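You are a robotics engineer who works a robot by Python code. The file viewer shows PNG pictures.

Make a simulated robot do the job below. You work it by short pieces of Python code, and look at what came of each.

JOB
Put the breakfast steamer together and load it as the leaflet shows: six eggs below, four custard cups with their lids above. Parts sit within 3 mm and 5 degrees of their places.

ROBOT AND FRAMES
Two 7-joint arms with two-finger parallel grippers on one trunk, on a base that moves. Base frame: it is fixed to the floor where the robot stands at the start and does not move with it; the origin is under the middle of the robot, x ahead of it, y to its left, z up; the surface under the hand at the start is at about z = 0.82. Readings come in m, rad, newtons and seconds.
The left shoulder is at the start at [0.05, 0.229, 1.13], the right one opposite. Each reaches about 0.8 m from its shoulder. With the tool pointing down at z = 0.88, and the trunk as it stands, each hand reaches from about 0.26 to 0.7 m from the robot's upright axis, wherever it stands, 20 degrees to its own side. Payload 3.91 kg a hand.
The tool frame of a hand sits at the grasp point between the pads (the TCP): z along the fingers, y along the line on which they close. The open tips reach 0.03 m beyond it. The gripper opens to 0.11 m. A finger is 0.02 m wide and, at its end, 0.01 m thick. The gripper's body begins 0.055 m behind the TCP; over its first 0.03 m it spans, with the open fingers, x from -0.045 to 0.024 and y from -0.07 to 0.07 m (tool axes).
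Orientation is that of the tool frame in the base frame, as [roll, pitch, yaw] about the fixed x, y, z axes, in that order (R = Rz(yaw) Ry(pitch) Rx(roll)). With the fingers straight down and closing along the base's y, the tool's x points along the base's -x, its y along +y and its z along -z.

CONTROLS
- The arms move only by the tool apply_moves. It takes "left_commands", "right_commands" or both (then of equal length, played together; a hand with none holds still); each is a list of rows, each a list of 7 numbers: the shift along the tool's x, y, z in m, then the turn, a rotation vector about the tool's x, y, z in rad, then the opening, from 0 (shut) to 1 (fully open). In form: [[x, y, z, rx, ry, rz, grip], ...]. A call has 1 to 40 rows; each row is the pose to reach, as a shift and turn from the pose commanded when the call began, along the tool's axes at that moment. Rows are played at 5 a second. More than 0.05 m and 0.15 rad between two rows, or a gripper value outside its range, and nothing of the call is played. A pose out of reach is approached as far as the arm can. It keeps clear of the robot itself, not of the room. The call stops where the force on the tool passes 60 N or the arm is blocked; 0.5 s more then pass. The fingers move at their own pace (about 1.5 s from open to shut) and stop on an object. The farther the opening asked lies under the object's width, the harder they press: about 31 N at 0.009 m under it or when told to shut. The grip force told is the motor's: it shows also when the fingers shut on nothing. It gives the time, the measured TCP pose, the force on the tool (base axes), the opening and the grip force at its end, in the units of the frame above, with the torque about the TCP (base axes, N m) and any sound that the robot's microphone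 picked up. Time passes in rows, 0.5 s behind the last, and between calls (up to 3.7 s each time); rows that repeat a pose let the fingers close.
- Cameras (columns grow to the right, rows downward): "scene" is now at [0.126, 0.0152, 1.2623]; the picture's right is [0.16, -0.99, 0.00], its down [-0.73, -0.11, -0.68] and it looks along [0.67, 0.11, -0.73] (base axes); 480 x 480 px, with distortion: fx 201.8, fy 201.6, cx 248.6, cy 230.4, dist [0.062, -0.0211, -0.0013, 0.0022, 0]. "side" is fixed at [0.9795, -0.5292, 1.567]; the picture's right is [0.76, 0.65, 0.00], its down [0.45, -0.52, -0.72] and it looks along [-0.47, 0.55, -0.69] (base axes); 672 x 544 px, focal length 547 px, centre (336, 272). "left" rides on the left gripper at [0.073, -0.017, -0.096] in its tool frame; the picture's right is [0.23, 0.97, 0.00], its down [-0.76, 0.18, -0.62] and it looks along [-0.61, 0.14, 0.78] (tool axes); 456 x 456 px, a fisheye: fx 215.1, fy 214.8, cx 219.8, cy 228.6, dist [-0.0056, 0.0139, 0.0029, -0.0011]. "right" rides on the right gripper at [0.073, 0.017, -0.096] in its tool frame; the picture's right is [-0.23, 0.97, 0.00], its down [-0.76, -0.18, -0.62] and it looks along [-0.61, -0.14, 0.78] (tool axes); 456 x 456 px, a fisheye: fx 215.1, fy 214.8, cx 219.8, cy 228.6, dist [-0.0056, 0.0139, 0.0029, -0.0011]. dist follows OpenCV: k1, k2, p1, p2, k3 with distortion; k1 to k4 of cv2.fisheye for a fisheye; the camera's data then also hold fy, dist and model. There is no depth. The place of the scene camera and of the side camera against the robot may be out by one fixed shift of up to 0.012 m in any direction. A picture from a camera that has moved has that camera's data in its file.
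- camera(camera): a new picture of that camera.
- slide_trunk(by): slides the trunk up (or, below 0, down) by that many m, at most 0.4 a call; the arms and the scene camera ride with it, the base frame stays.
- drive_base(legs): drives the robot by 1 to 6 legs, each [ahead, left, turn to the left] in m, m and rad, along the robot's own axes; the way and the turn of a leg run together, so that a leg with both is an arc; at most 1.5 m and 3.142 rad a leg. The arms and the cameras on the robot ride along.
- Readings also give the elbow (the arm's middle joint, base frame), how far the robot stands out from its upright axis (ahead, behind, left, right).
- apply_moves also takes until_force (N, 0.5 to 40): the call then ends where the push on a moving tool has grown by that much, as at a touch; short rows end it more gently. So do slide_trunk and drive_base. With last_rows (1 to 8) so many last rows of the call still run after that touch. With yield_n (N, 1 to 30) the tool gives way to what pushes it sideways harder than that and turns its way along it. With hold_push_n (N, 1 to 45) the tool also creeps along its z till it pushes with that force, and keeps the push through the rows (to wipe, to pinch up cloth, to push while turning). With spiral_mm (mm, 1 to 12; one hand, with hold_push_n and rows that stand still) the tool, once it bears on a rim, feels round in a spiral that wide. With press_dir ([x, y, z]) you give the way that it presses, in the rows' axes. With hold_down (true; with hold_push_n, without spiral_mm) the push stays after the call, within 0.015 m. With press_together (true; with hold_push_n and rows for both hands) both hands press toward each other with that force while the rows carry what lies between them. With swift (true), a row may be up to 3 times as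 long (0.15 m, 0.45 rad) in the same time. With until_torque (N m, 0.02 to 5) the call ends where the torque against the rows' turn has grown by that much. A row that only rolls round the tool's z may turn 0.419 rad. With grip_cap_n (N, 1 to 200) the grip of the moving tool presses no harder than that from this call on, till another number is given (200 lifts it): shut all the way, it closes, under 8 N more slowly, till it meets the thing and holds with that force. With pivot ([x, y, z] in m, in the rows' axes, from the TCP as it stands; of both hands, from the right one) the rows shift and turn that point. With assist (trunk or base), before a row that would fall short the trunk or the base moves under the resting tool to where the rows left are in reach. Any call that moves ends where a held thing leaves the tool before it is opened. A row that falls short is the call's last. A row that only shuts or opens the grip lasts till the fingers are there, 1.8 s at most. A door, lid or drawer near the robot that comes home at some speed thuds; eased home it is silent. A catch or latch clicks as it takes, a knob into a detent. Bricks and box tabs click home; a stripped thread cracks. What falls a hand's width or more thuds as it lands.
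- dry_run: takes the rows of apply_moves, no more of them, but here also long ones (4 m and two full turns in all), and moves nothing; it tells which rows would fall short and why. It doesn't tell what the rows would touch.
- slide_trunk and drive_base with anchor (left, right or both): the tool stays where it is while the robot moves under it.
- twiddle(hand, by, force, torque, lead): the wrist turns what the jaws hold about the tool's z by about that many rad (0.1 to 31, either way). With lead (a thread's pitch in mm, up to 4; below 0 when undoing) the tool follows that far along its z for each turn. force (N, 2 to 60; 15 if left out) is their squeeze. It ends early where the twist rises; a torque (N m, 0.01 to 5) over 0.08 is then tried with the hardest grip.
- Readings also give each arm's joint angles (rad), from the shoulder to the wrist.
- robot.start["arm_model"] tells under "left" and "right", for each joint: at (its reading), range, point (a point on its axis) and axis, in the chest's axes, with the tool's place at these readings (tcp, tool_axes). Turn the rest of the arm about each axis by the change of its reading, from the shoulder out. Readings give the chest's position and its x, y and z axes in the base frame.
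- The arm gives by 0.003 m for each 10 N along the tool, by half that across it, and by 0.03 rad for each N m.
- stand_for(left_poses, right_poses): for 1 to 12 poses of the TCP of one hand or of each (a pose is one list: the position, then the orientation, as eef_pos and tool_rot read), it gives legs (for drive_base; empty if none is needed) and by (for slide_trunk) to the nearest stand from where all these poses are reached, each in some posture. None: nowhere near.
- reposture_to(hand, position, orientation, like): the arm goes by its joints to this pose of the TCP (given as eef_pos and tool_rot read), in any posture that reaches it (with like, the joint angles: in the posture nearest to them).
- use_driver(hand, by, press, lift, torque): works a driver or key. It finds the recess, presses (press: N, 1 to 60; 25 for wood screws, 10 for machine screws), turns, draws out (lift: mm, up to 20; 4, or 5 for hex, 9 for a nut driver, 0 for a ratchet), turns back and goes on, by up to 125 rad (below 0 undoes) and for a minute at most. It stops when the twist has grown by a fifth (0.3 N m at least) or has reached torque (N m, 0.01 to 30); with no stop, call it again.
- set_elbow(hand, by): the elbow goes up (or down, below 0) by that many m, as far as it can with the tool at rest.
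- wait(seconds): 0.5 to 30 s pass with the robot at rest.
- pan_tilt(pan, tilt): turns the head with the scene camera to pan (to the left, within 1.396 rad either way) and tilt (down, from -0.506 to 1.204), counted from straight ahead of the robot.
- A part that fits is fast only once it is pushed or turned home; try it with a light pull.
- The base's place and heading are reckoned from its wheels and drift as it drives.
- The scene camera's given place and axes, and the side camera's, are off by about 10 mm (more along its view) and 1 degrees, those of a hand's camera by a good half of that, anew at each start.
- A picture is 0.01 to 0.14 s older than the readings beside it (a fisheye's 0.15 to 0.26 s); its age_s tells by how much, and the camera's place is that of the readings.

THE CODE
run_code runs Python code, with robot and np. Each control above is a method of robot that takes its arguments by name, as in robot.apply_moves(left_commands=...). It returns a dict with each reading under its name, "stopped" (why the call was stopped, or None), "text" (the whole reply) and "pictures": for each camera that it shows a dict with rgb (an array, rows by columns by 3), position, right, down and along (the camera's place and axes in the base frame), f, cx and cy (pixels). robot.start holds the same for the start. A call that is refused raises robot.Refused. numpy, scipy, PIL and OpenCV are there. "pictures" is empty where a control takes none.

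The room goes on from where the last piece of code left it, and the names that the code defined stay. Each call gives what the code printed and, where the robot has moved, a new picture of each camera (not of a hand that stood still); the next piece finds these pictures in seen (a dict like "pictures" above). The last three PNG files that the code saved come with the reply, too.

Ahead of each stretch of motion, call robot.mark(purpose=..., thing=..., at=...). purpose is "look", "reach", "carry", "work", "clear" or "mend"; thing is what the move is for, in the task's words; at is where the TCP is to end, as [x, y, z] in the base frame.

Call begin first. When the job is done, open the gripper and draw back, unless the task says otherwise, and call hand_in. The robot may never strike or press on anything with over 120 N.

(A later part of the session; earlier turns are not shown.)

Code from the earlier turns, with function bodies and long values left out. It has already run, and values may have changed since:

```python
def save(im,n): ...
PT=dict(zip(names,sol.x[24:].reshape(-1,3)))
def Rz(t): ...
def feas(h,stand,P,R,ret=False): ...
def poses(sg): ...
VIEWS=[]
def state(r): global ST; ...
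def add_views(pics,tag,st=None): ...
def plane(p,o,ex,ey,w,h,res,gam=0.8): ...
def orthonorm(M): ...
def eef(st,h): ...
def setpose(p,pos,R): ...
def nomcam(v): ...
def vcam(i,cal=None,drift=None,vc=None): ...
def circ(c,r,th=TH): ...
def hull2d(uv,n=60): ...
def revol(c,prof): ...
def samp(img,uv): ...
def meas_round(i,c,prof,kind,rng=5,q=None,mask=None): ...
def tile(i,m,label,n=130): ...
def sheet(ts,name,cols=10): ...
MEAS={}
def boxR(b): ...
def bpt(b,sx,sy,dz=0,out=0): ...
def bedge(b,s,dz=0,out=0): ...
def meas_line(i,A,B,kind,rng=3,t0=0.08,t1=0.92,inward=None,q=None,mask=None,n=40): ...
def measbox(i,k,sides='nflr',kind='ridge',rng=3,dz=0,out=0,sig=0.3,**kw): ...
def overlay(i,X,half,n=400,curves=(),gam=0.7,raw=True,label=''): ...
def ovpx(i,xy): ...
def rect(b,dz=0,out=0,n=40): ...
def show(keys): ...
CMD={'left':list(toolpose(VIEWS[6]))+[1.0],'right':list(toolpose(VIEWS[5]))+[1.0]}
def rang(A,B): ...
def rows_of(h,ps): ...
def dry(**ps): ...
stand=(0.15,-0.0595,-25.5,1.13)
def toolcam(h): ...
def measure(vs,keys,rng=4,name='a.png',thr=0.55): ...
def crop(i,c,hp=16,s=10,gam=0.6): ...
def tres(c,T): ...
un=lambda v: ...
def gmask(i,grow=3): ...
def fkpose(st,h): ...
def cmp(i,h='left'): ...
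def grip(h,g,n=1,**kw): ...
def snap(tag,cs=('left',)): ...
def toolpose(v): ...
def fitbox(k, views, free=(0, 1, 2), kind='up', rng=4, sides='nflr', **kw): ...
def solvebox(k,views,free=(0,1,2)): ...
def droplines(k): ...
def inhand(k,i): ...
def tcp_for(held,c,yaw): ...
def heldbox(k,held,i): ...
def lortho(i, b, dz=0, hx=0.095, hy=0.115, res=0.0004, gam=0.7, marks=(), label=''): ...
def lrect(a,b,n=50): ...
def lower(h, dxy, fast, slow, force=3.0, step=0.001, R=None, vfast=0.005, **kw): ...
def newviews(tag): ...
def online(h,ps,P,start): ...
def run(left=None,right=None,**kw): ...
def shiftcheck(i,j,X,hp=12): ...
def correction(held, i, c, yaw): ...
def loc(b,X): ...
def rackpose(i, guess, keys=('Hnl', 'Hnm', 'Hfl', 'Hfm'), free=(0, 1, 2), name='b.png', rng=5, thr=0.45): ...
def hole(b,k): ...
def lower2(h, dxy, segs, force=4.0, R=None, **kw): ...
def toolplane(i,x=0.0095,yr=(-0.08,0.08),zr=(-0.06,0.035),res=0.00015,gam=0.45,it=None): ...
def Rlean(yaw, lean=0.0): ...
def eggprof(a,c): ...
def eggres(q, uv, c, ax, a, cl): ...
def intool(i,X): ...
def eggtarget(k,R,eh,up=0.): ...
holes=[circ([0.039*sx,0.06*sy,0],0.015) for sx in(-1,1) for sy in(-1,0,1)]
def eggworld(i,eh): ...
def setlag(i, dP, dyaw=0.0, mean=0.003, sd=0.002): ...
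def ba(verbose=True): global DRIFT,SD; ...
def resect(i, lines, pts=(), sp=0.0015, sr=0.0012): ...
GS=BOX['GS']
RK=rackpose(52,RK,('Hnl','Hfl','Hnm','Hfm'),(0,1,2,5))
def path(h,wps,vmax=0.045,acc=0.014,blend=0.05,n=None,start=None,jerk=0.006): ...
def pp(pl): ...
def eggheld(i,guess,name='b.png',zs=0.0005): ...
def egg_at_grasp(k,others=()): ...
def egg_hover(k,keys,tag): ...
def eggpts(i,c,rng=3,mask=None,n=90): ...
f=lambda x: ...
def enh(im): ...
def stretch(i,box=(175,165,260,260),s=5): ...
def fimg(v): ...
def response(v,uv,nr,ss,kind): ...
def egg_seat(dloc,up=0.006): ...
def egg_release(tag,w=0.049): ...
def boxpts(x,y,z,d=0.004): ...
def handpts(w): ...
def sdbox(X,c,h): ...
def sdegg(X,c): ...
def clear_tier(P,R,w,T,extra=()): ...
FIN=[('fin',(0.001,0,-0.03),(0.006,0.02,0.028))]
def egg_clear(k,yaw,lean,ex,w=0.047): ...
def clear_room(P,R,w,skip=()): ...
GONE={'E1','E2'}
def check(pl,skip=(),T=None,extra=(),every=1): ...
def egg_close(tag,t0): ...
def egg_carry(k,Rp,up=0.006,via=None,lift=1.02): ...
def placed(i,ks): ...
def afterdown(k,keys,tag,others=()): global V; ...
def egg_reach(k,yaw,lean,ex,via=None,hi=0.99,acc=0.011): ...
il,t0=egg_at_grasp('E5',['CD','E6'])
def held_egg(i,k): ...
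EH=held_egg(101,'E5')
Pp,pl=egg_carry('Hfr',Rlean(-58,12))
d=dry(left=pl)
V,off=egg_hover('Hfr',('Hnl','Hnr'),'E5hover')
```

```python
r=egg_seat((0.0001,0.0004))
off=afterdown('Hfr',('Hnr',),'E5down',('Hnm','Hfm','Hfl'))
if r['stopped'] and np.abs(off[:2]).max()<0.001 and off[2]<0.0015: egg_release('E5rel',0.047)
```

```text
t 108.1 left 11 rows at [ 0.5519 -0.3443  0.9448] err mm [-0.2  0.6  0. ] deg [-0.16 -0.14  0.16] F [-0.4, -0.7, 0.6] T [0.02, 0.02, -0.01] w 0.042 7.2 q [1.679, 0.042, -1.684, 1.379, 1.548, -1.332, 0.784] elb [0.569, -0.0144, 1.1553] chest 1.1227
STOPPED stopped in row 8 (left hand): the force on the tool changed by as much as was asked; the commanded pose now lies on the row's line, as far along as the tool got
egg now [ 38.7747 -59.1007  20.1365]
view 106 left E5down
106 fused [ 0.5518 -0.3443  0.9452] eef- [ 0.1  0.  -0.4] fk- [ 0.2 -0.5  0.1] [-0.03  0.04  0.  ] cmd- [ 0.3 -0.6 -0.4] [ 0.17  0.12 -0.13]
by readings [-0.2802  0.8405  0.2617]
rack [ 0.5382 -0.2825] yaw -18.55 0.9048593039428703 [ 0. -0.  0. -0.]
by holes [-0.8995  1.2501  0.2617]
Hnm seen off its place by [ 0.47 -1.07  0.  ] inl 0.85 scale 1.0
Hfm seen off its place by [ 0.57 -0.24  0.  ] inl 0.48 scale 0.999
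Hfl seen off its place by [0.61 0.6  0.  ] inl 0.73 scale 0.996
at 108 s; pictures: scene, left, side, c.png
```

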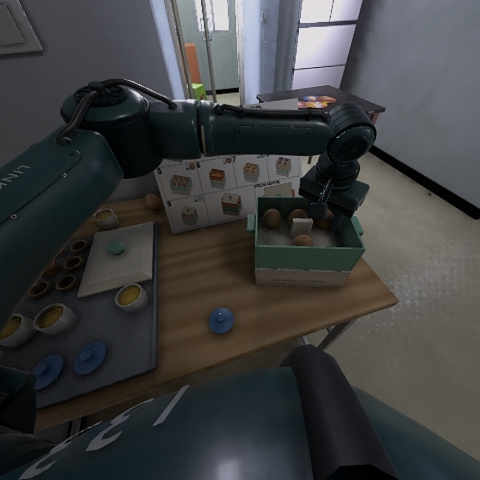

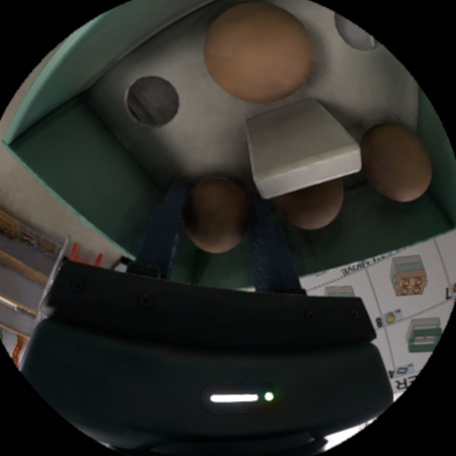

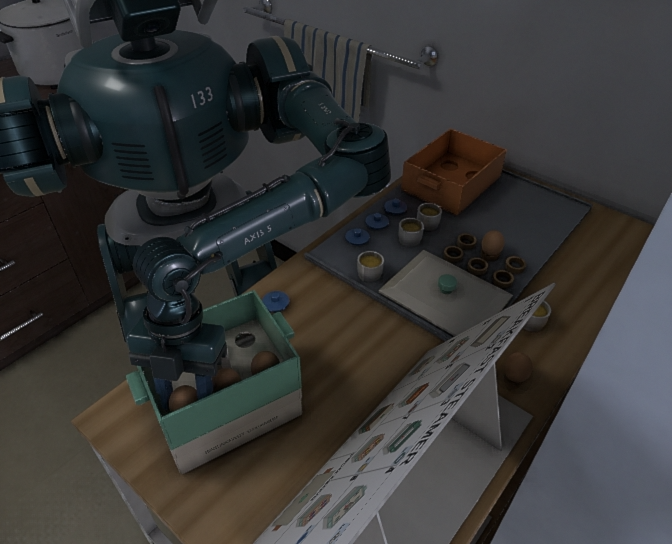

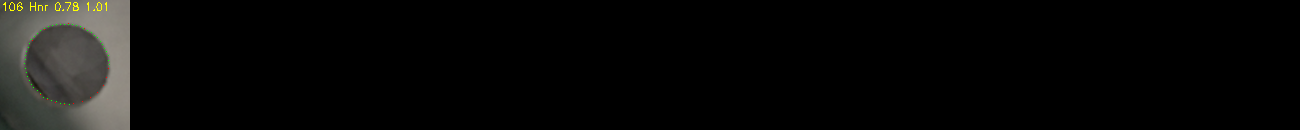

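```python
egg_release('E5rel',0.047)
show(['E6','CD'])
for yaw in (-90,-80,-70,-60):
    for lean in (15,20):
        Rg=Rlean(yaw,lean); Pg=PT['E6']-Rg@np.array([-0.003,0,0.0205]); o=[clear_room(Pg+[0,0,dz],Rg,0.062,('E6',))[0] for dz in (0,0.03,0.06,0.1)]
        print(yaw,lean,{k:[round(a[k]*1e3) for a in o] for k in ('leaflet','backwall','CD')},feas('left',stand,Pg,Rg,True))
```

```text
t 108.4 left 1 rows at [ 0.552  -0.3443  0.9449] err mm [-0.1  0.6  0.1] deg [-0.16 -0.14  0.16] F [0.2, 0.7, -0.4] T [-0.01, 0.01, -0.01] w 0.0468 0.0 q [1.679, 0.042, -1.684, 1.379, 1.548, -1.332, 0.782] elb [0.569, -0.0144, 1.1553] chest 1.1227
['left_mean force: [0.17, -0.03, -0.29]']
view 107 left E5rel
egg moved px [ 0.19 -0.51]
E6 [0.8505 0.0667 0.8477] sd [0.7 0.6 1.1]
CD [0.8168 0.1954 0.8582] sd [0.7 0.5 1.2]
-90 15 {'leaflet': [42, 35, 28, 27], 'backwall': [17, 17, 17, 17], 'CD': [57, 74, 81, 90]} (np.float64(0.7559981350695884), array([ 1.53  ,  0.889 , -1.8096,  0.9369,  1.9591, -1.2252, -1.1623]), array([0.5817, 0.2415, 1.1167]))
-90 20 {'leaflet': [50, 41, 36, 35], 'backwall': [17, 17, 17, 17], 'CD': [50, 70, 79, 90]} (np.float64(0.7828709412927173), array([ 1.4608,  0.9212, -1.6943,  0.9279,  1.9786, -1.2243, -1.2154]), array([0.577 , 0.2508, 1.1052]))
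-80 15 {'leaflet': [39, 33, 26, 24], 'backwall': [20, 20, 20, 20], 'CD': [61, 77, 85, 95]} (np.float64(0.8083965050610009), array([ 1.4917,  0.9308, -1.7242,  1.0155,  1.8598, -1.1987, -0.9326]), array([0.5763, 0.2533, 1.1111]))
-80 20 {'leaflet': [46, 40, 33, 32], 'backwall': [21, 21, 21, 21], 'CD': [50, 73, 82, 94]} (np.float64(0.8524625962742889), array([ 1.4732,  0.9689, -1.7132,  1.0302,  1.9358, -1.1443, -0.989 ]), array([0.571 , 0.2641, 1.1085]))
-70 15 {'leaflet': [29, 29, 26, 22], 'backwall': [23, 23, 23, 23], 'CD': [61, 76, 85, 94]} (np.float64(0.8261549493146365), array([ 1.5026,  0.9594, -1.7395,  1.0859,  1.8151, -1.1503, -0.7095]), array([0.5727, 0.2613, 1.1134]))
-70 20 {'leaflet': [37, 35, 31, 29], 'backwall': [25, 25, 25, 25], 'CD': [50, 73, 82, 94]} (np.float64(0.8323970078877219), array([ 1.487 ,  1.0061, -1.7332,  1.1203,  1.8752, -1.0753, -0.7533]), array([0.5659, 0.2743, 1.1115]))
-60 15 {'leaflet': [20, 20, 21, 20], 'backwall': [27, 27, 27, 27], 'CD': [57, 74, 81, 90]} (np.float64(0.8433696542994795), array([ 1.447 ,  0.9851, -1.6402,  1.1475,  1.6997, -1.1501, -0.4746]), array([0.5684, 0.2687, 1.1054]))
-60 20 {'leaflet': [27, 26, 28, 27], 'backwall': [31, 31, 31, 31], 'CD': [50, 70, 78, 90]} (np.float64(0.829533096277709), array([ 1.4265,  1.0376, -1.631 ,  1.1985,  1.7367, -1.0601, -0.4981]), array([0.5602, 0.2831, 1.1037]))
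at 108 s; pictures: scene, left, side, b.png
```

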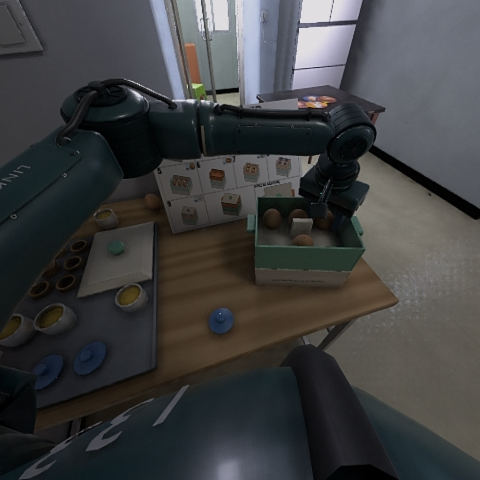

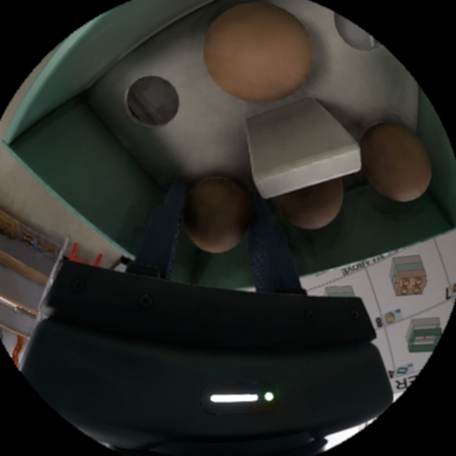

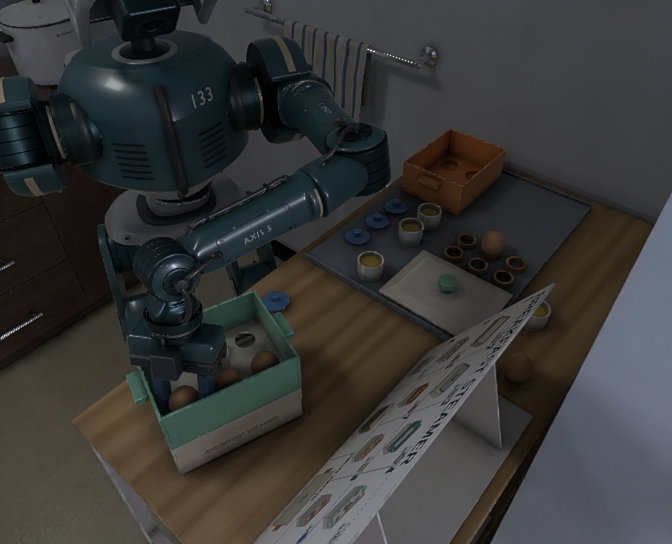

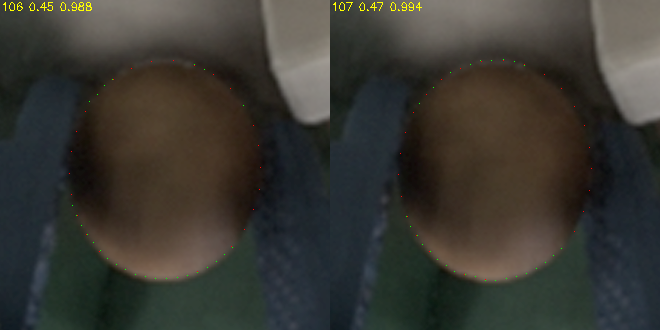

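```python
Pg,pl=egg_reach('E6',-75,18,-0.0025,via=((0.71,0.13,1.02),Rlean(-70,16),0.52),hi=0.97); d=dry(left=pl); pp(pl[-12:])
if 'every row' in d['text']:
    robot.mark(purpose='reach',thing='egg',at=Pg.tolist())
    r=run(left=pl)
```

```text
clear mm {'tier_f': (4, 0), 'tier_r': (4, 0), 'table': (15, 22), 'backwall': (22, 22), 'tier_fin': (33, 0), 'tier_l': (35, 7), 'leaflet': (39, 22)}
dry {'left': 23} every row is in reach
[[  0.662  -0.014   1.025 -66.373   0.492]
 [  0.677   0.027   1.023 -67.2     0.498]
 [  0.696   0.065   1.019 -68.174   0.506]
 [  0.722   0.099   1.012 -69.403   0.515]
 [  0.757   0.118   1.    -71.437   0.533]
 [  0.796   0.114   0.982 -73.258   0.549]
 [  0.829   0.104   0.957 -74.844   0.564]
 [  0.844   0.093   0.922 -75.      0.565]
 [  0.846   0.084   0.894 -75.      0.565]
 [  0.847   0.078   0.876 -75.      0.565]
 [  0.848   0.076   0.868 -75.      0.565]
 [  0.848   0.075   0.866 -75.      0.565]]
t 113.3 left 23 rows at [0.8476 0.0745 0.8663] err mm [-0.6 -0.6 -0.1] deg [0.08 0.17 0.09] F [0.4, -0.6, -0.1] T [0.0, -0.03, -0.05] w 0.0625 0.2 q [1.435, 0.979, -1.604, 1.075, 1.806, -1.187, -0.831] elb [0.5696, 0.2658, 1.0981] chest 1.1229
at 113 s; pictures: scene, left, side
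```

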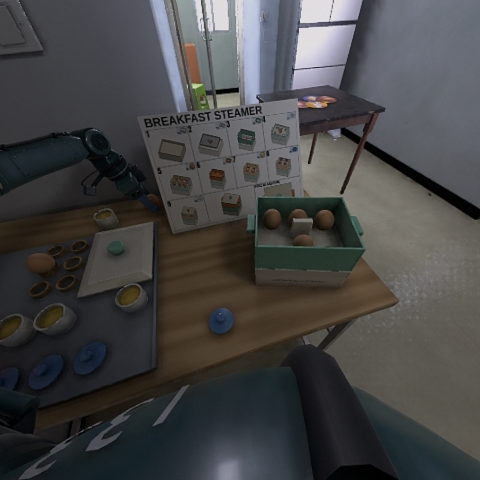

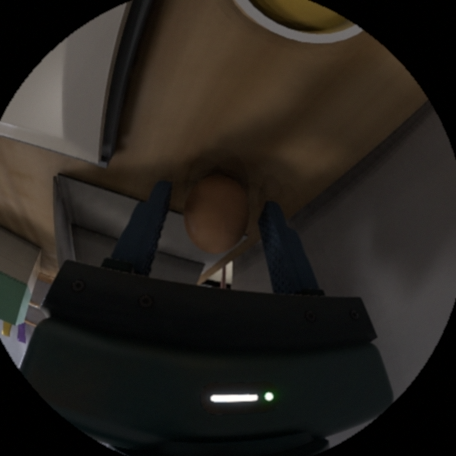

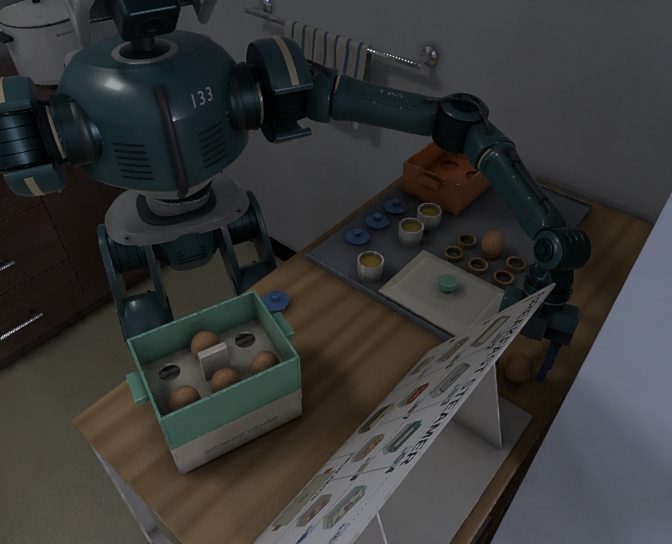

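```python
il,t0=egg_at_grasp('E6',[])
P,R=toolpose(VIEWS[il]); t0=eggheld(il,R.T@(PT['E6']-P),zs=0.00003)
if abs(t0[1])<0.0007 and abs(t0[0]+0.003)<0.002:
    r=grip('left',0.0,grip_cap_n=7); i2,=snap('E6held'); EH=held_egg(i2,'E6')
```

```text
E6grasp {'scene': 108, 'right': 109, 'left': 110, 'side': 111}
110 fused [0.8483 0.075  0.8667] eef- [-0.7 -0.5 -0.4] fk- [0.6 0.1 0.1] [-0.01 -0.06 -0.  ] cmd- [-0.1  0.1 -0.2] [-0.07 -0.07 -0.03]
E6 [0.8505 0.0667 0.8477] sd [0.5 0.6 1. ]
by adjustment [-2.27 -0.03 21.12]
egg in tool [-2.32 -0.   21.23] inl 0.73 rms 0.25
egg in tool [-1.98 -0.13 20.53] inl 0.75 rms 0.23
t 115.1 left 1 rows at [0.8476 0.0744 0.8663] err mm [-0.6 -0.7 -0.1] deg [0.08 0.17 0.09] F [-0.6, 1.2, -0.4] T [0.0, 0.02, 0.0] w 0.0421 7.4 q [1.435, 0.979, -1.604, 1.075, 1.806, -1.187, -0.831] elb [0.5696, 0.2658, 1.0981] chest 1.1229
['left_mean force: [-0.08, 0.1, 0.05]']
view 112 left E6held
egg in tool [-2.86  0.01 20.81] inl 0.53 rms 0.24
at 115 s; pictures: scene, left, side, c.png, b.png
```

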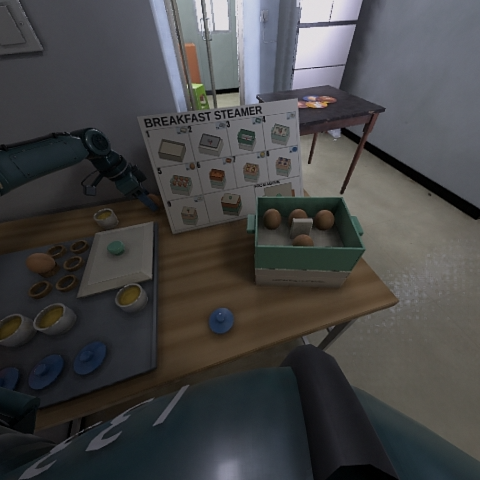

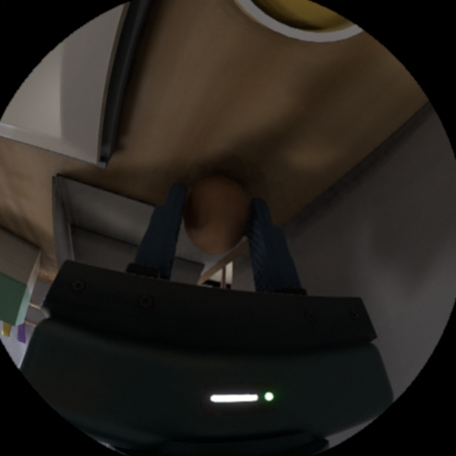

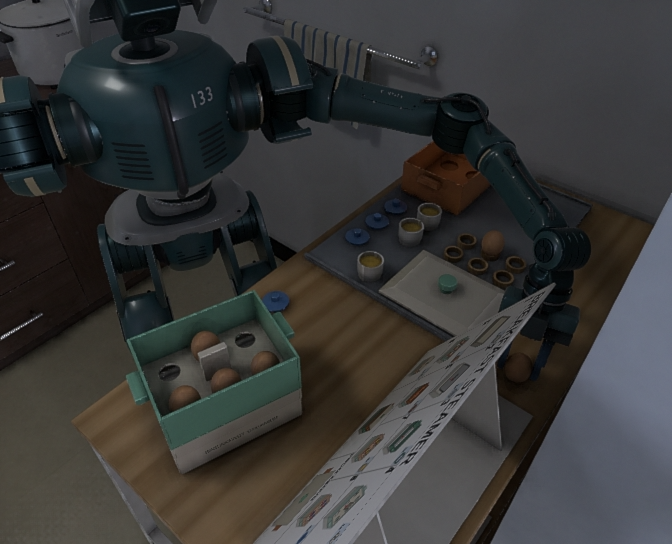

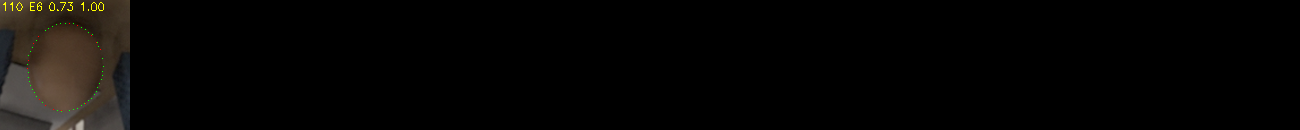

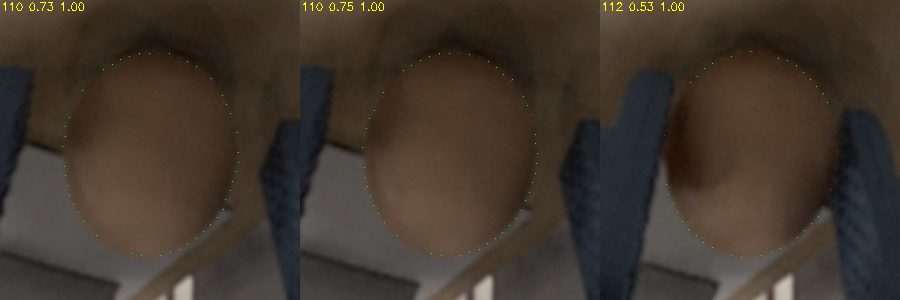

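```python
GONE.add('E6'); print(egg_clear('Hnr',-156,18,EH[0]))
Rp=Rlean(-156,18); Pp=eggtarget('Hnr',Rp,EH,0.006); P,R,_=CMD['left']
pl=path('left',[(P-R[:,2]*0.11,),((0.70,0.12,1.03),Rlean(-90,18)),((Pp[0],Pp[1],1.06),Rp),(Pp,)],blend=[0.05,0.12,0.025],vmax=0.042,acc=0.009,jerk=0.003)
check([(a,b,0.043/0.11) for a,b,_ in pl],(),GS,FIN); d=dry(left=pl); pp(pl[-9:])
print([min(clear_room(a,b,0.043)[0]['leaflet'],1) for a,b,_ in pl[:14]])
if 'every row' in d['text']:
    robot.mark(purpose='carry',thing='egg',at=(Pp-[0,0,0.006]).tolist())
    r=run(left=pl)
```

```text
{'n': 4.0, 'f': 28.7, 'l': 45.0, 'r': 3.9, 'fin': 27.2, 'eggs': 4.8, 'plate': 7.4}
clear mm {'tier_n': (5, 21), 'tier_r': (5, 21), 'table': (19, 0), 'backwall': (22, 0), 'tier_fin': (30, 25), 'tier_f': (35, 25), 'leaflet': (39, 0)}
dry {'left': 26} every row is in reach
[[   0.526   -0.247    1.055 -144.689    0.   ]
 [   0.509   -0.283    1.057 -150.13     0.   ]
 [   0.492   -0.317    1.05  -156.       0.   ]
 [   0.49    -0.323    1.015 -156.       0.   ]
 [   0.49    -0.323    0.986 -156.       0.   ]
 [   0.49    -0.323    0.966 -156.       0.   ]
 [   0.49    -0.323    0.956 -156.       0.   ]
 [   0.49    -0.323    0.951 -156.       0.   ]
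 [   0.49    -0.323    0.95  -156.       0.   ]]
[0.03943628823580223, 0.04254702590142325, 0.0433020777574449, 0.04772524542200173, 0.06097735026811609, 0.07486987535308932, 0.08218866883826476, 0.08207642306336403, 0.09015722125592726, 0.10494041353165616, 0.12536268830454023, 0.14494220021506515, 0.16325578926019493, 0.1775670828713256]
t 120.6 left 26 rows at [ 0.4888 -0.3234  0.9506] err mm [-1.2 -0.7  0.7] deg [ 0.19  0.2  -0.13] F [0.5, 0.1, -0.7] T [0.02, -0.03, -0.01] w 0.0421 7.6 q [1.583, 0.091, -1.578, 1.396, 1.85, -1.395, -0.998] elb [0.5762, -0.0013, 1.1316] chest 1.1282
at 121 s; pictures: scene, left, side
```

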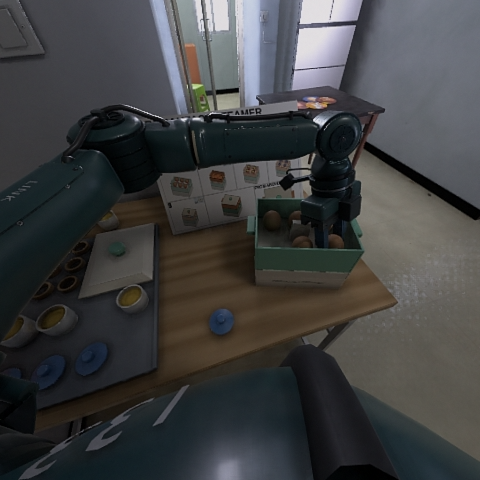

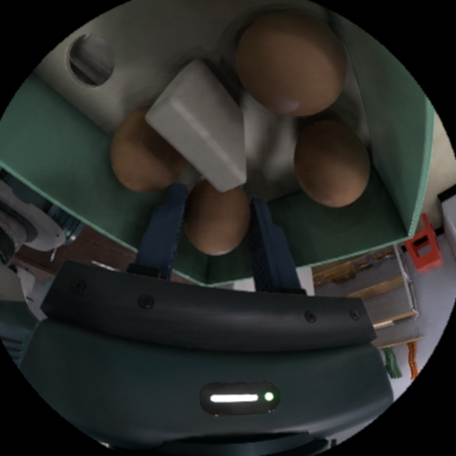

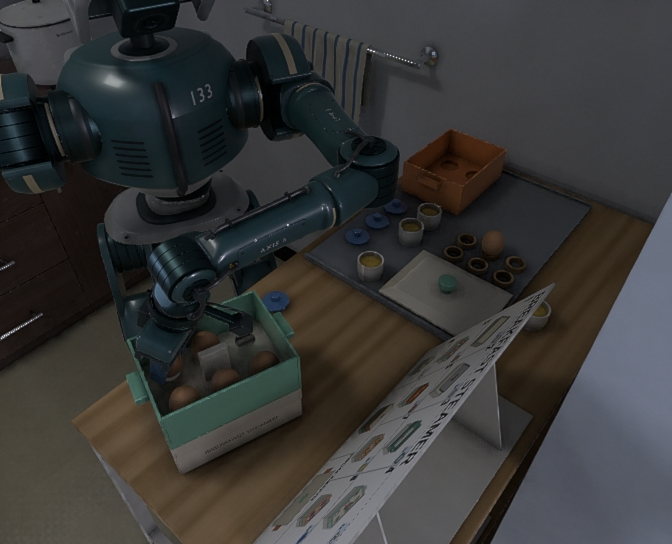

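```python
V,off=egg_hover('Hnr',('Hnl','Hnr'),'E6hover'); placed(V['left'],('Hnm','Hfm','Hfr'))
```

```text
E6hover {'scene': 113, 'right': 114, 'left': 115, 'side': 116}
115 fused [ 0.4896 -0.3226  0.9507] eef- [-0.8 -0.8 -0.1] fk- [ 0.1  0.  -0.4] [ 0.02 -0.    0.06] cmd- [ 0.4 -0.1 -0.8] [-0.16 -0.18  0.11]
by readings: egg off hole [-0.5043  0.017   6.8071]
rack [ 0.5373 -0.2839] yaw -18.55 0.9048593039428703 [-0.  -0.  -0.  -0.1]
by holes: egg off hole [-0.7948  1.9976  6.8071]
Hnm seen off its place by [-0.96 -1.69  0.  ] inl 0.55 scale 0.987
Hfm seen off its place by [-0.96 -1.03  0.  ] inl 0.8 scale 0.994
Hfr seen off its place by [-2.1   0.91  0.  ] inl 0.6 scale 0.995
at 121 s; pictures: c.png, a.png
```

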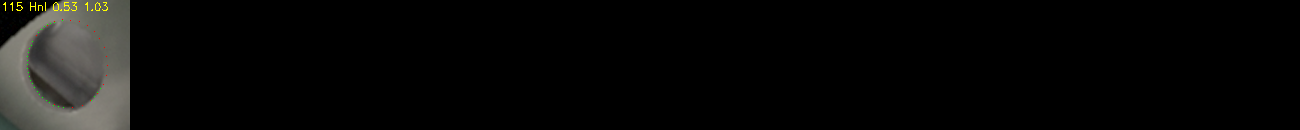

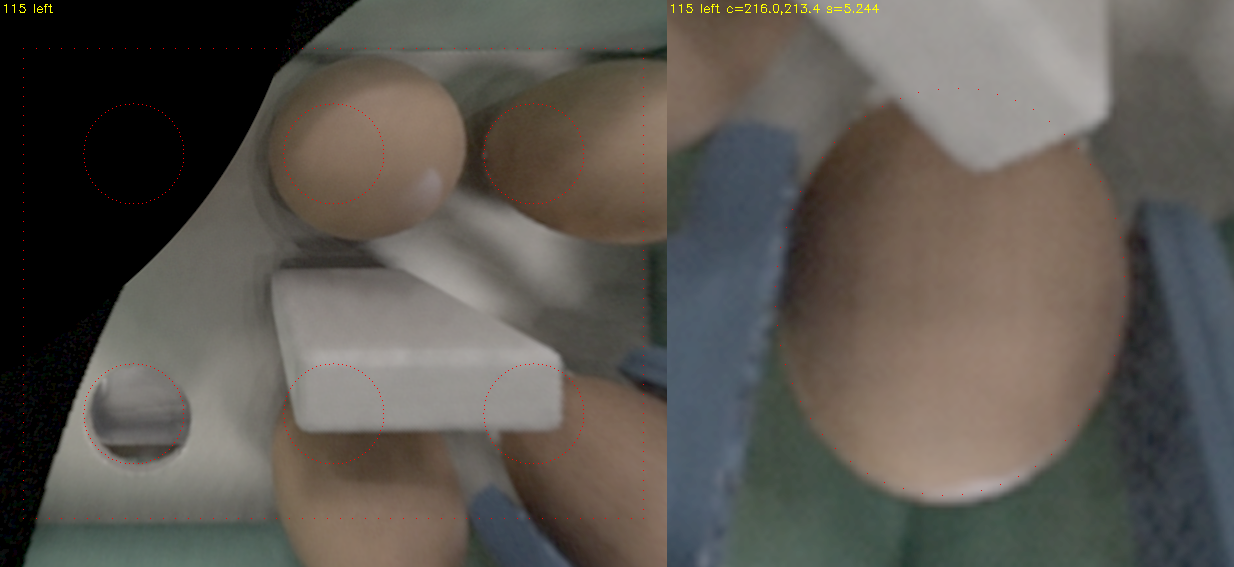

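```python
print('rack shift in side view',[shiftcheck(57,j,hole(RK,'Hnl'),9) for j in (75,89,100,111)])
r=egg_seat((-0.0005,-0.001))
off=afterdown('Hnr',('Hnl',),'E6down',('Hnm','Hfm','Hfr'))
save(lortho(V['left'],RK,0,0.085,0.1,0.0003,0.55,marks=holes+[lrect(0.0705,0.093)]),'a.png')
```

```text
rack shift in side view [(array([0.02, 0.33], dtype=float32), 0.97), (array([0.02, 0.42], dtype=float32), 0.97), (array([-0.37,  0.37], dtype=float32), 0.99), (array([-0.53,  0.48], dtype=float32), 0.98)]
t 122.9 left 11 rows at [ 0.4896 -0.3243  0.9448] err mm [ 0.4 -0.9  0. ] deg [ 0.19  0.2  -0.02] F [0.0, -0.3, 0.1] T [-0.02, -0.02, 0.02] w 0.0421 7.3 q [1.573, 0.086, -1.583, 1.391, 1.84, -1.388, -0.998] elb [0.579, -0.0027, 1.1295] chest 1.1282
STOPPED stopped in row 9 (left hand): the force on the tool changed by as much as was asked; the commanded pose now lies on the row's line, as far along as the tool got
egg now [-38.9394 -61.6428  21.0489]
view 117 left E6down
117 fused [ 0.4897 -0.324   0.9445] eef- [-0.1 -0.3  0.3] fk- [-0.3  0.   0. ] [ 0.01 -0.06  0.09] cmd- [-0.5  0.5  0.3] [-0.19 -0.16  0.04]
by readings [ 0.0241 -1.3213  0.6474]
rack [ 0.5372 -0.2839] yaw -18.55 0.9048593039428703 [-0.  -0.  -0.  -0.1]
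by holes [-0.1564  0.7705  0.6474]
Hnm seen off its place by [-0.99 -1.9   0.  ] inl 0.45 scale 0.99
Hfm seen off its place by [-0.45 -1.42  0.  ] inl 0.82 scale 1.004
Hfr seen off its place by [-1.18  0.14  0.  ] inl 0.52 scale 0.995
at 123 s; pictures: scene, left, side, c.png, a.png
```

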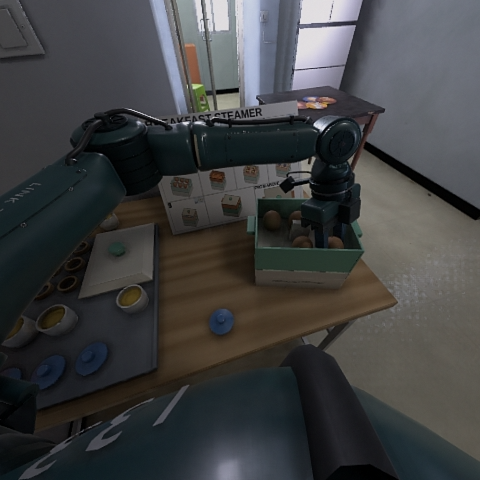

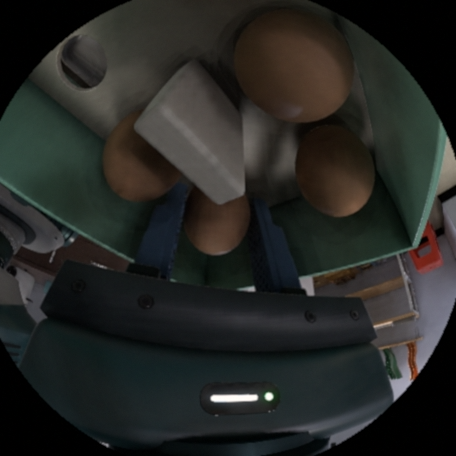

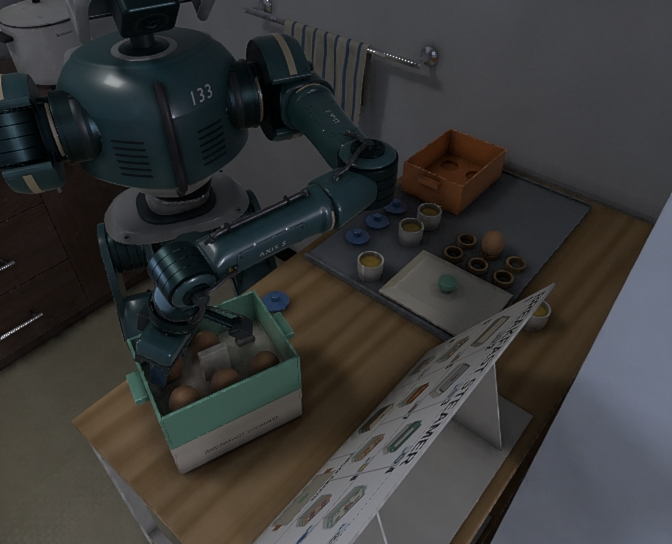

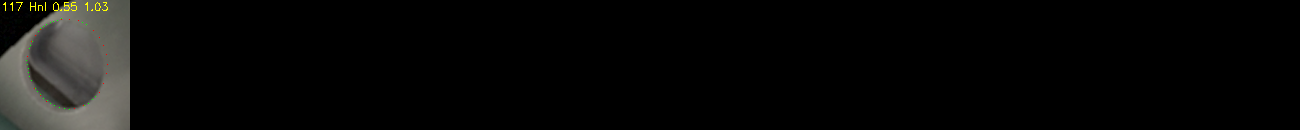

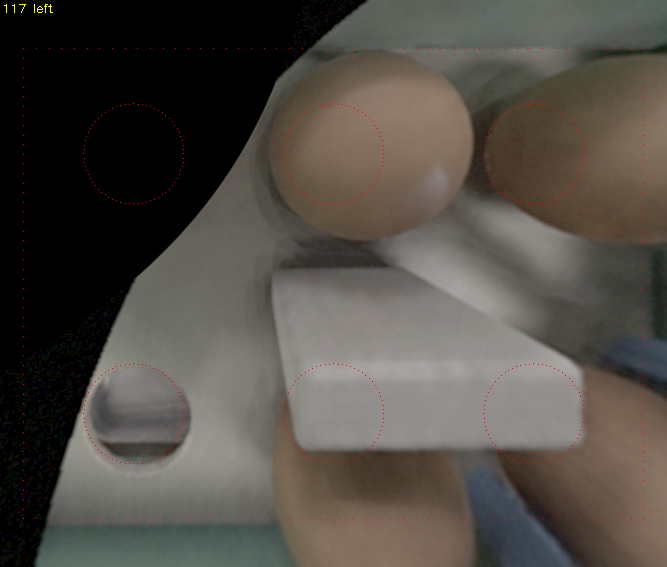

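```python
egg_release('E6rel',0.047)
RK[:2]+= (Rz(RK[2])@[-0.0002,-0.0009,0])[:2]
print([(dy,min(egg_clear('Hnl',-63+dy,-12,0.003).values())) for dy in (-3,0,3)])
Pg,pl=egg_reach('E3',-40,-12,0.003); d=dry(left=pl); pp(pl[:6])
print(feas('left',stand,Pg,pl[-1][1],True))
```

```text
t 123.2 left 1 rows at [ 0.4895 -0.3243  0.9449] err mm [ 0.3 -0.9  0.1] deg [ 0.19  0.2  -0.13] F [0.8, 0.1, -0.7] T [0.04, 0.01, 0.04] w 0.0468 0.1 q [1.573, 0.086, -1.583, 1.391, 1.84, -1.388, -0.998] elb [0.579, -0.0027, 1.1295] chest 1.1283
['left_mean force: [-0.11, 0.29, -0.31]']
view 118 left E6rel
egg moved px [-0.1  -0.15]
[(-3, 3.0), (0, 3.9), (3, 4.5)]
clear mm {'tier_r': (3, 0), 'tier_n': (4, 0), 'tier_l': (26, 7), 'table': (29, 23), 'tier_fin': (32, 0), 'tier_f': (36, 0), 'CD': (85, 21)}
dry {'left': 24} every row is in reach
[[   0.489   -0.323    0.951 -156.       0.427]
 [   0.489   -0.323    0.968 -156.       0.427]
 [   0.489   -0.323    0.996 -156.       0.427]
 [   0.492   -0.315    1.029 -154.763    0.429]
 [   0.505   -0.278    1.031 -147.444    0.438]
 [   0.518   -0.239    1.028 -140.013    0.447]]
(np.float64(0.706033343275708), array([-0.3071,  1.8596, -0.1715,  1.6593,  1.7902, -1.2798, -0.1942]), array([0.4623, 0.3756, 1.2051]))
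at 123 s; pictures: scene, left, side, b.png
```

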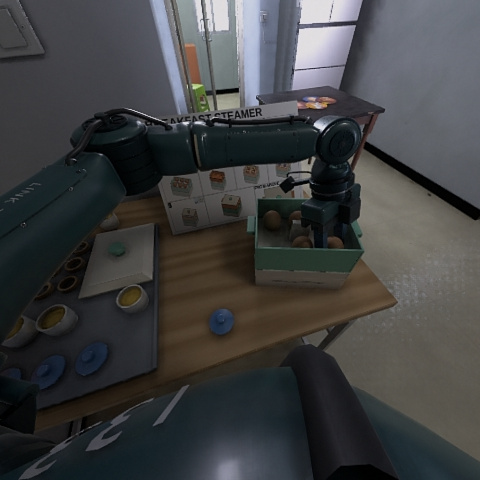

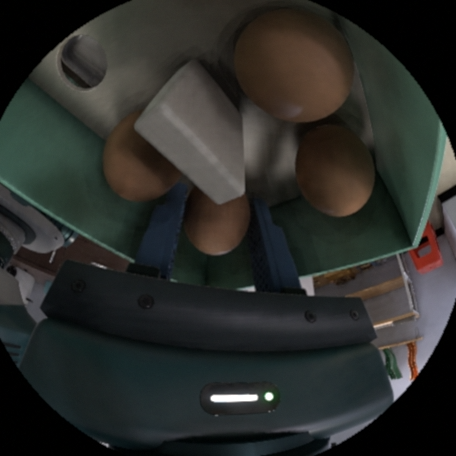

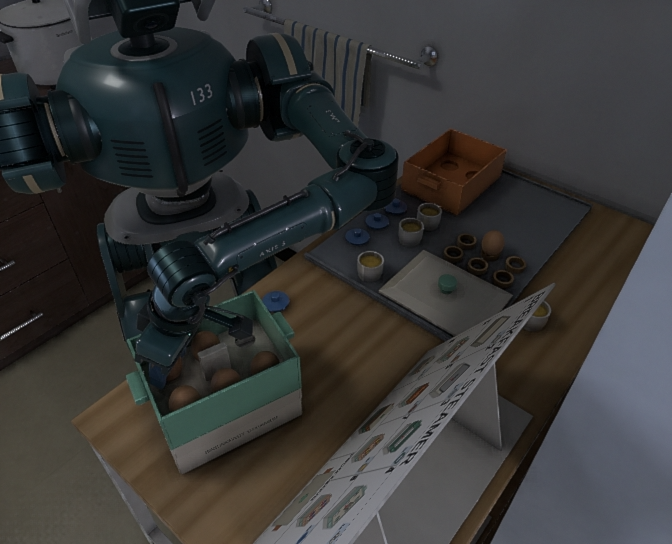

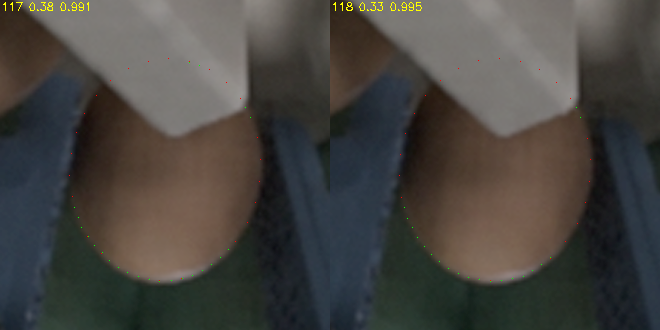

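```python
Pg,pl=egg_reach('E3',-61,-12,0.003); d=dry(left=pl)
if 'every row' in d['text']:
    robot.mark(purpose='reach',thing='egg',at=Pg.tolist())
    r=run(left=pl)
```

```text
clear mm {'tier_r': (3, 0), 'tier_n': (4, 0), 'tier_l': (27, 7), 'table': (29, 22), 'tier_fin': (32, 0), 'tier_f': (36, 0), 'CA': (75, 22)}
dry {'left': 23} every row is in reach
t 128.4 left 23 rows at [0.6736 0.2934 0.8801] err mm [-0.9  1.5 -0.9] deg [-0.19 -0.07  0.01] F [0.5, -0.5, -0.6] T [0.0, 0.01, -0.02] w 0.0636 0.1 q [1.564, 1.607, -1.752, 1.735, 1.442, -1.569, -0.48] elb [0.434, 0.4009, 1.1214] chest 1.127
at 128 s; pictures: scene, left, side
```

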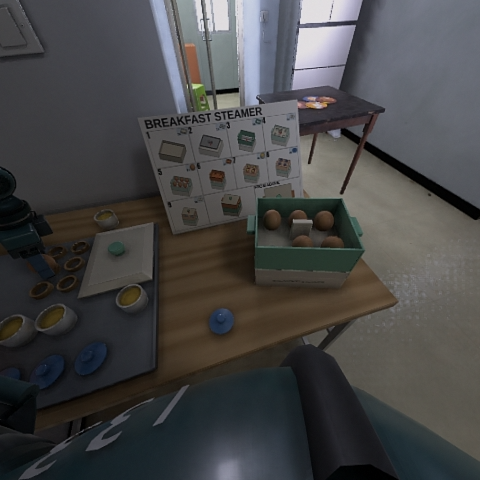

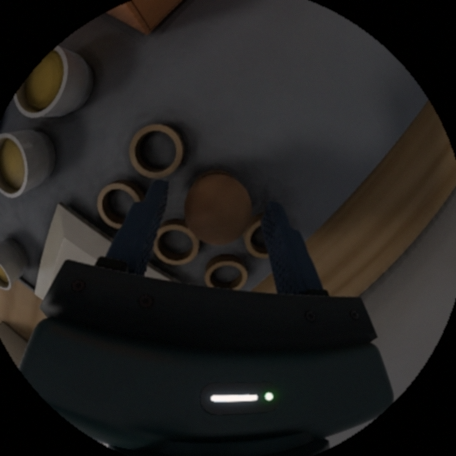

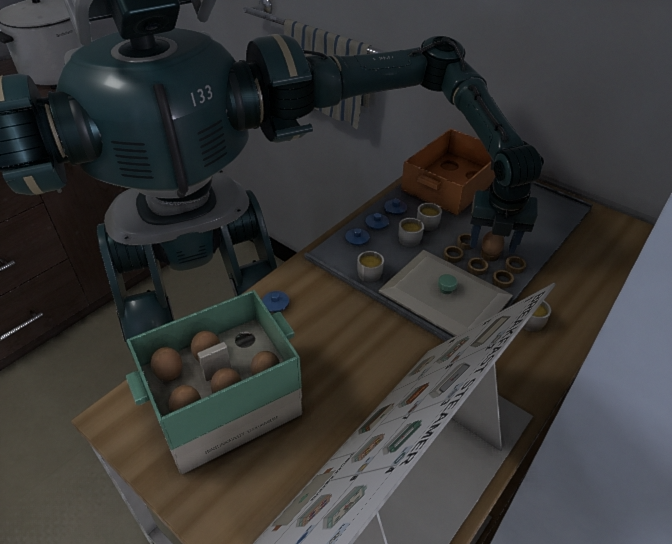

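```python
il,t0=egg_at_grasp('E3',['r1','r2','r4','CA','CB'])
P,R=toolpose(VIEWS[il]); t0=eggheld(il,R.T@(PT['E3']-P),zs=0.00003)
if abs(t0[1])<0.0007 and abs(t0[0]-0.003)<0.002:
    r=grip('left',0.0,grip_cap_n=7); i2,=snap('E3held'); EH=held_egg(i2,'E3')
```

```text
E3grasp {'scene': 119, 'right': 120, 'left': 121, 'side': 122}
121 fused [0.6738 0.2934 0.8806] eef- [-0.2  0.  -0.5] fk- [ 0.3 -0.2  0.9] [ 0.06 -0.02  0.03] cmd- [ 0.7 -1.5  0.5] [0.12 0.07 0.  ]
E3 [0.6709 0.2985 0.8611] sd [0.4 0.4 1.1]
r1 [0.6159 0.2975 0.8402] sd [0.3 0.4 1. ]
r2 [0.6171 0.2454 0.8403] sd [0.3 0.4 1. ]
r4 [0.7257 0.2999 0.8402] sd [0.5 0.6 1.1]
CA [0.521  0.2966 0.8682] sd [0.4 0.4 1. ]
CB [0.5224 0.2288 0.8681] sd [0.3 0.4 1. ]
by adjustment [ 1.45 -0.05 20.34]
egg in tool [ 1.33 -0.03 20.65] inl 0.77 rms 0.22
egg in tool [ 1.63 -0.08 20.2 ] inl 0.73 rms 0.2
t 130.4 left 1 rows at [0.6734 0.2932 0.8803] err mm [-1.1  1.3 -0.7] deg [-0.14 -0.04  0.01] F [-0.6, 0.4, 0.0] T [-0.01, 0.01, 0.03] w 0.0423 5.7 q [1.564, 1.607, -1.751, 1.737, 1.443, -1.571, -0.48] elb [0.434, 0.4009, 1.1214] chest 1.127
['left_mean force: [-0.08, -0.22, 0.24]']
view 123 left E3held
egg in tool [ 1.82  0.16 20.46] inl 0.48 rms 0.22
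at 130 s; pictures: scene, left, side, c.png, b.png
```

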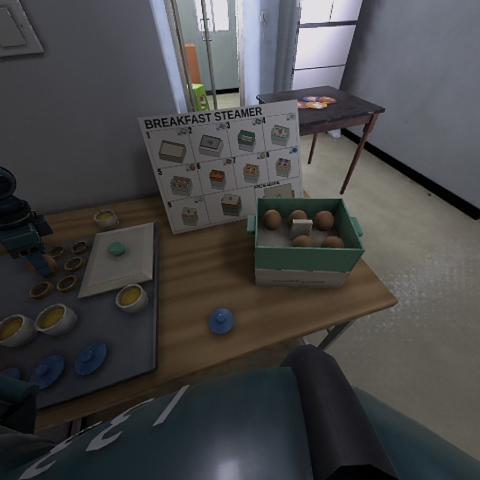

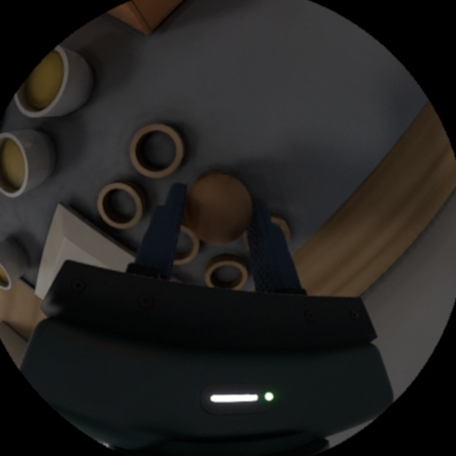

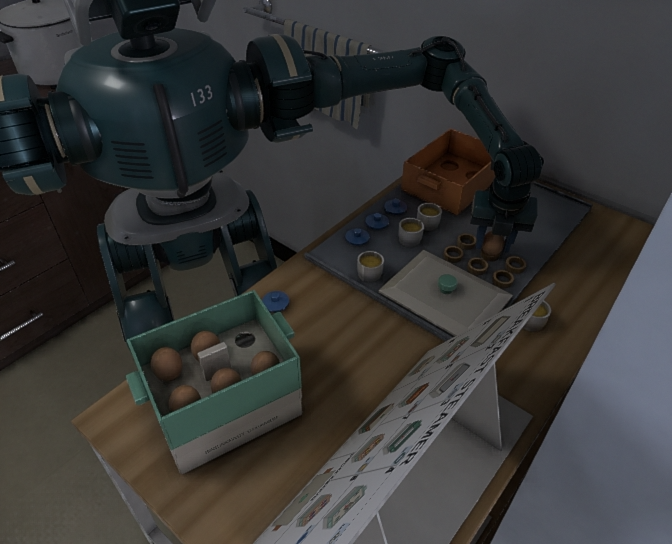

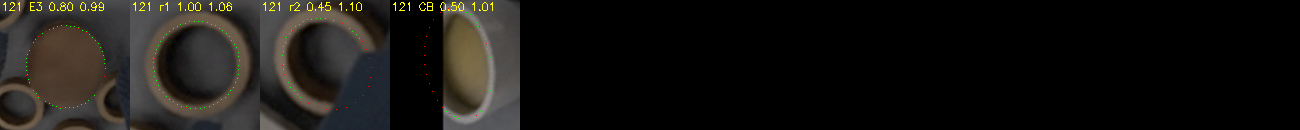

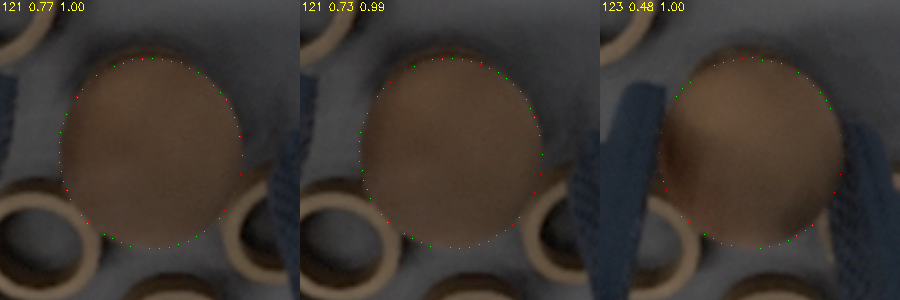

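```python
GONE.add('E3'); MEAS.pop((121,'CB'),None); EH[0]=0.0016
print([(y,egg_clear('Hnl',y,-12,EH[0])) for y in (-63,-61,-59)])
def egg_carry(k,Rp,up=0.006,via=None,lift=1.02):
    Pp=eggtarget(k,Rp,EH,up); P=CMD['left'][0]
    w=[((P[0],P[1],lift),)]+([via] if via else [])+[((Pp[0],Pp[1],1.06),Rp),(Pp,)]
    pl=path('left',w,blend=[0.07]+([0.15] if via else [])+[0.025],vmax=0.042,acc=0.009,jerk=0.003)
    check([(a,b,0.043/0.11) for a,b,_ in pl],(),GS,FIN); return Pp,pl
Pp,pl=egg_carry('Hnl',Rlean(-61,-12)); d=dry(left=pl)
if 'every row' in d['text']:
    robot.mark(purpose='carry',thing='egg',at=(Pp-[0,0,0.006]).tolist())
    r=run(left=pl)
```

```text
[(-63, {'n': 3.0, 'f': 50.7, 'l': 4.4, 'r': 90.2, 'fin': 32.1, 'eggs': 8.9, 'plate': 8.3}), (-61, {'n': 3.6, 'f': 51.1, 'l': 3.8, 'r': 89.9, 'fin': 32.1, 'eggs': 7.9, 'plate': 8.3}), (-59, {'n': 4.3, 'f': 51.5, 'l': 3.3, 'r': 89.7, 'fin': 32.1, 'eggs': 7.0, 'plate': 8.3})]
clear mm {'tier_n': (5, 19), 'tier_l': (5, 19), 'table': (34, 0), 'tier_fin': (35, 23), 'tier_f': (55, 23), 'CA': (75, 0), 'CB': (82, 0)}
dry {'left': 24} every row is in reach
t 135.7 left 24 rows at [ 0.5221 -0.2179  0.9501] err mm [-0.1  0.6 -0.2] deg [-0.14 -0.04  0.01] F [-0.3, -0.2, 0.7] T [-0.04, 0.03, -0.01] w 0.0423 6.4 q [1.731, 0.23, -1.74, 1.611, 1.862, -1.588, 0.728] elb [0.5879, 0.0428, 1.1729] chest 1.1284
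at 136 s; pictures: scene, left, side
```

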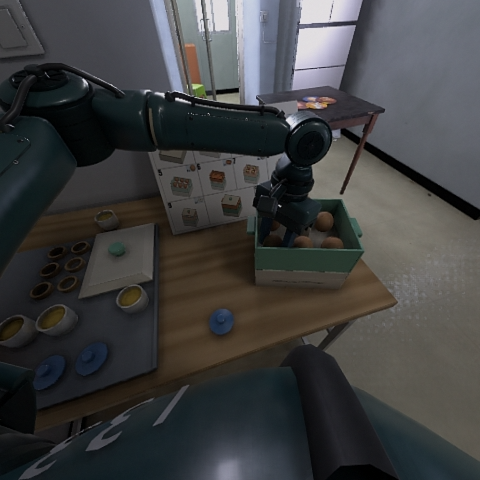

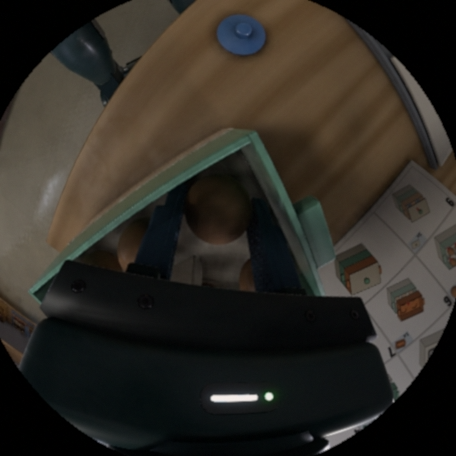

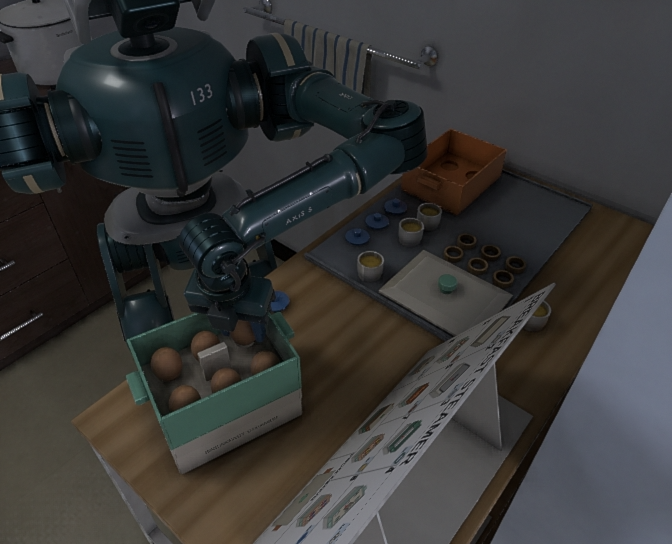

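```python
V,off=egg_hover('Hnl',('Hnl',),'E3hover'); placed(V['left'],('Hnm','Hnr','Hfl','Hfm'))
```

```text
E3hover {'scene': 124, 'right': 125, 'left': 126, 'side': 127}
126 fused [ 0.5222 -0.218   0.9498] eef- [-0.1  0.1  0.3] fk- [ 0.3 -0.6  0.2] [-0.01  0.02  0.01] cmd- [-0.  -0.5  0.5] [0.11 0.04 0.03]
by readings: egg off hole [-0.0946  0.4426  5.5177]
rack [ 0.5401 -0.284 ] yaw -18.55 0.9048593039428703 [-0.  -0.   0.1 -0.1]
by holes: egg off hole [-3.2226  0.7911  5.5177]
Hnm seen off its place by [ 0.91 -0.46  0.  ] inl 0.27 scale 1.008
Hnr seen off its place by [-3.71  1.7   0.  ] inl 0.13 scale 1.01
at 136 s; pictures: c.png, a.png
```

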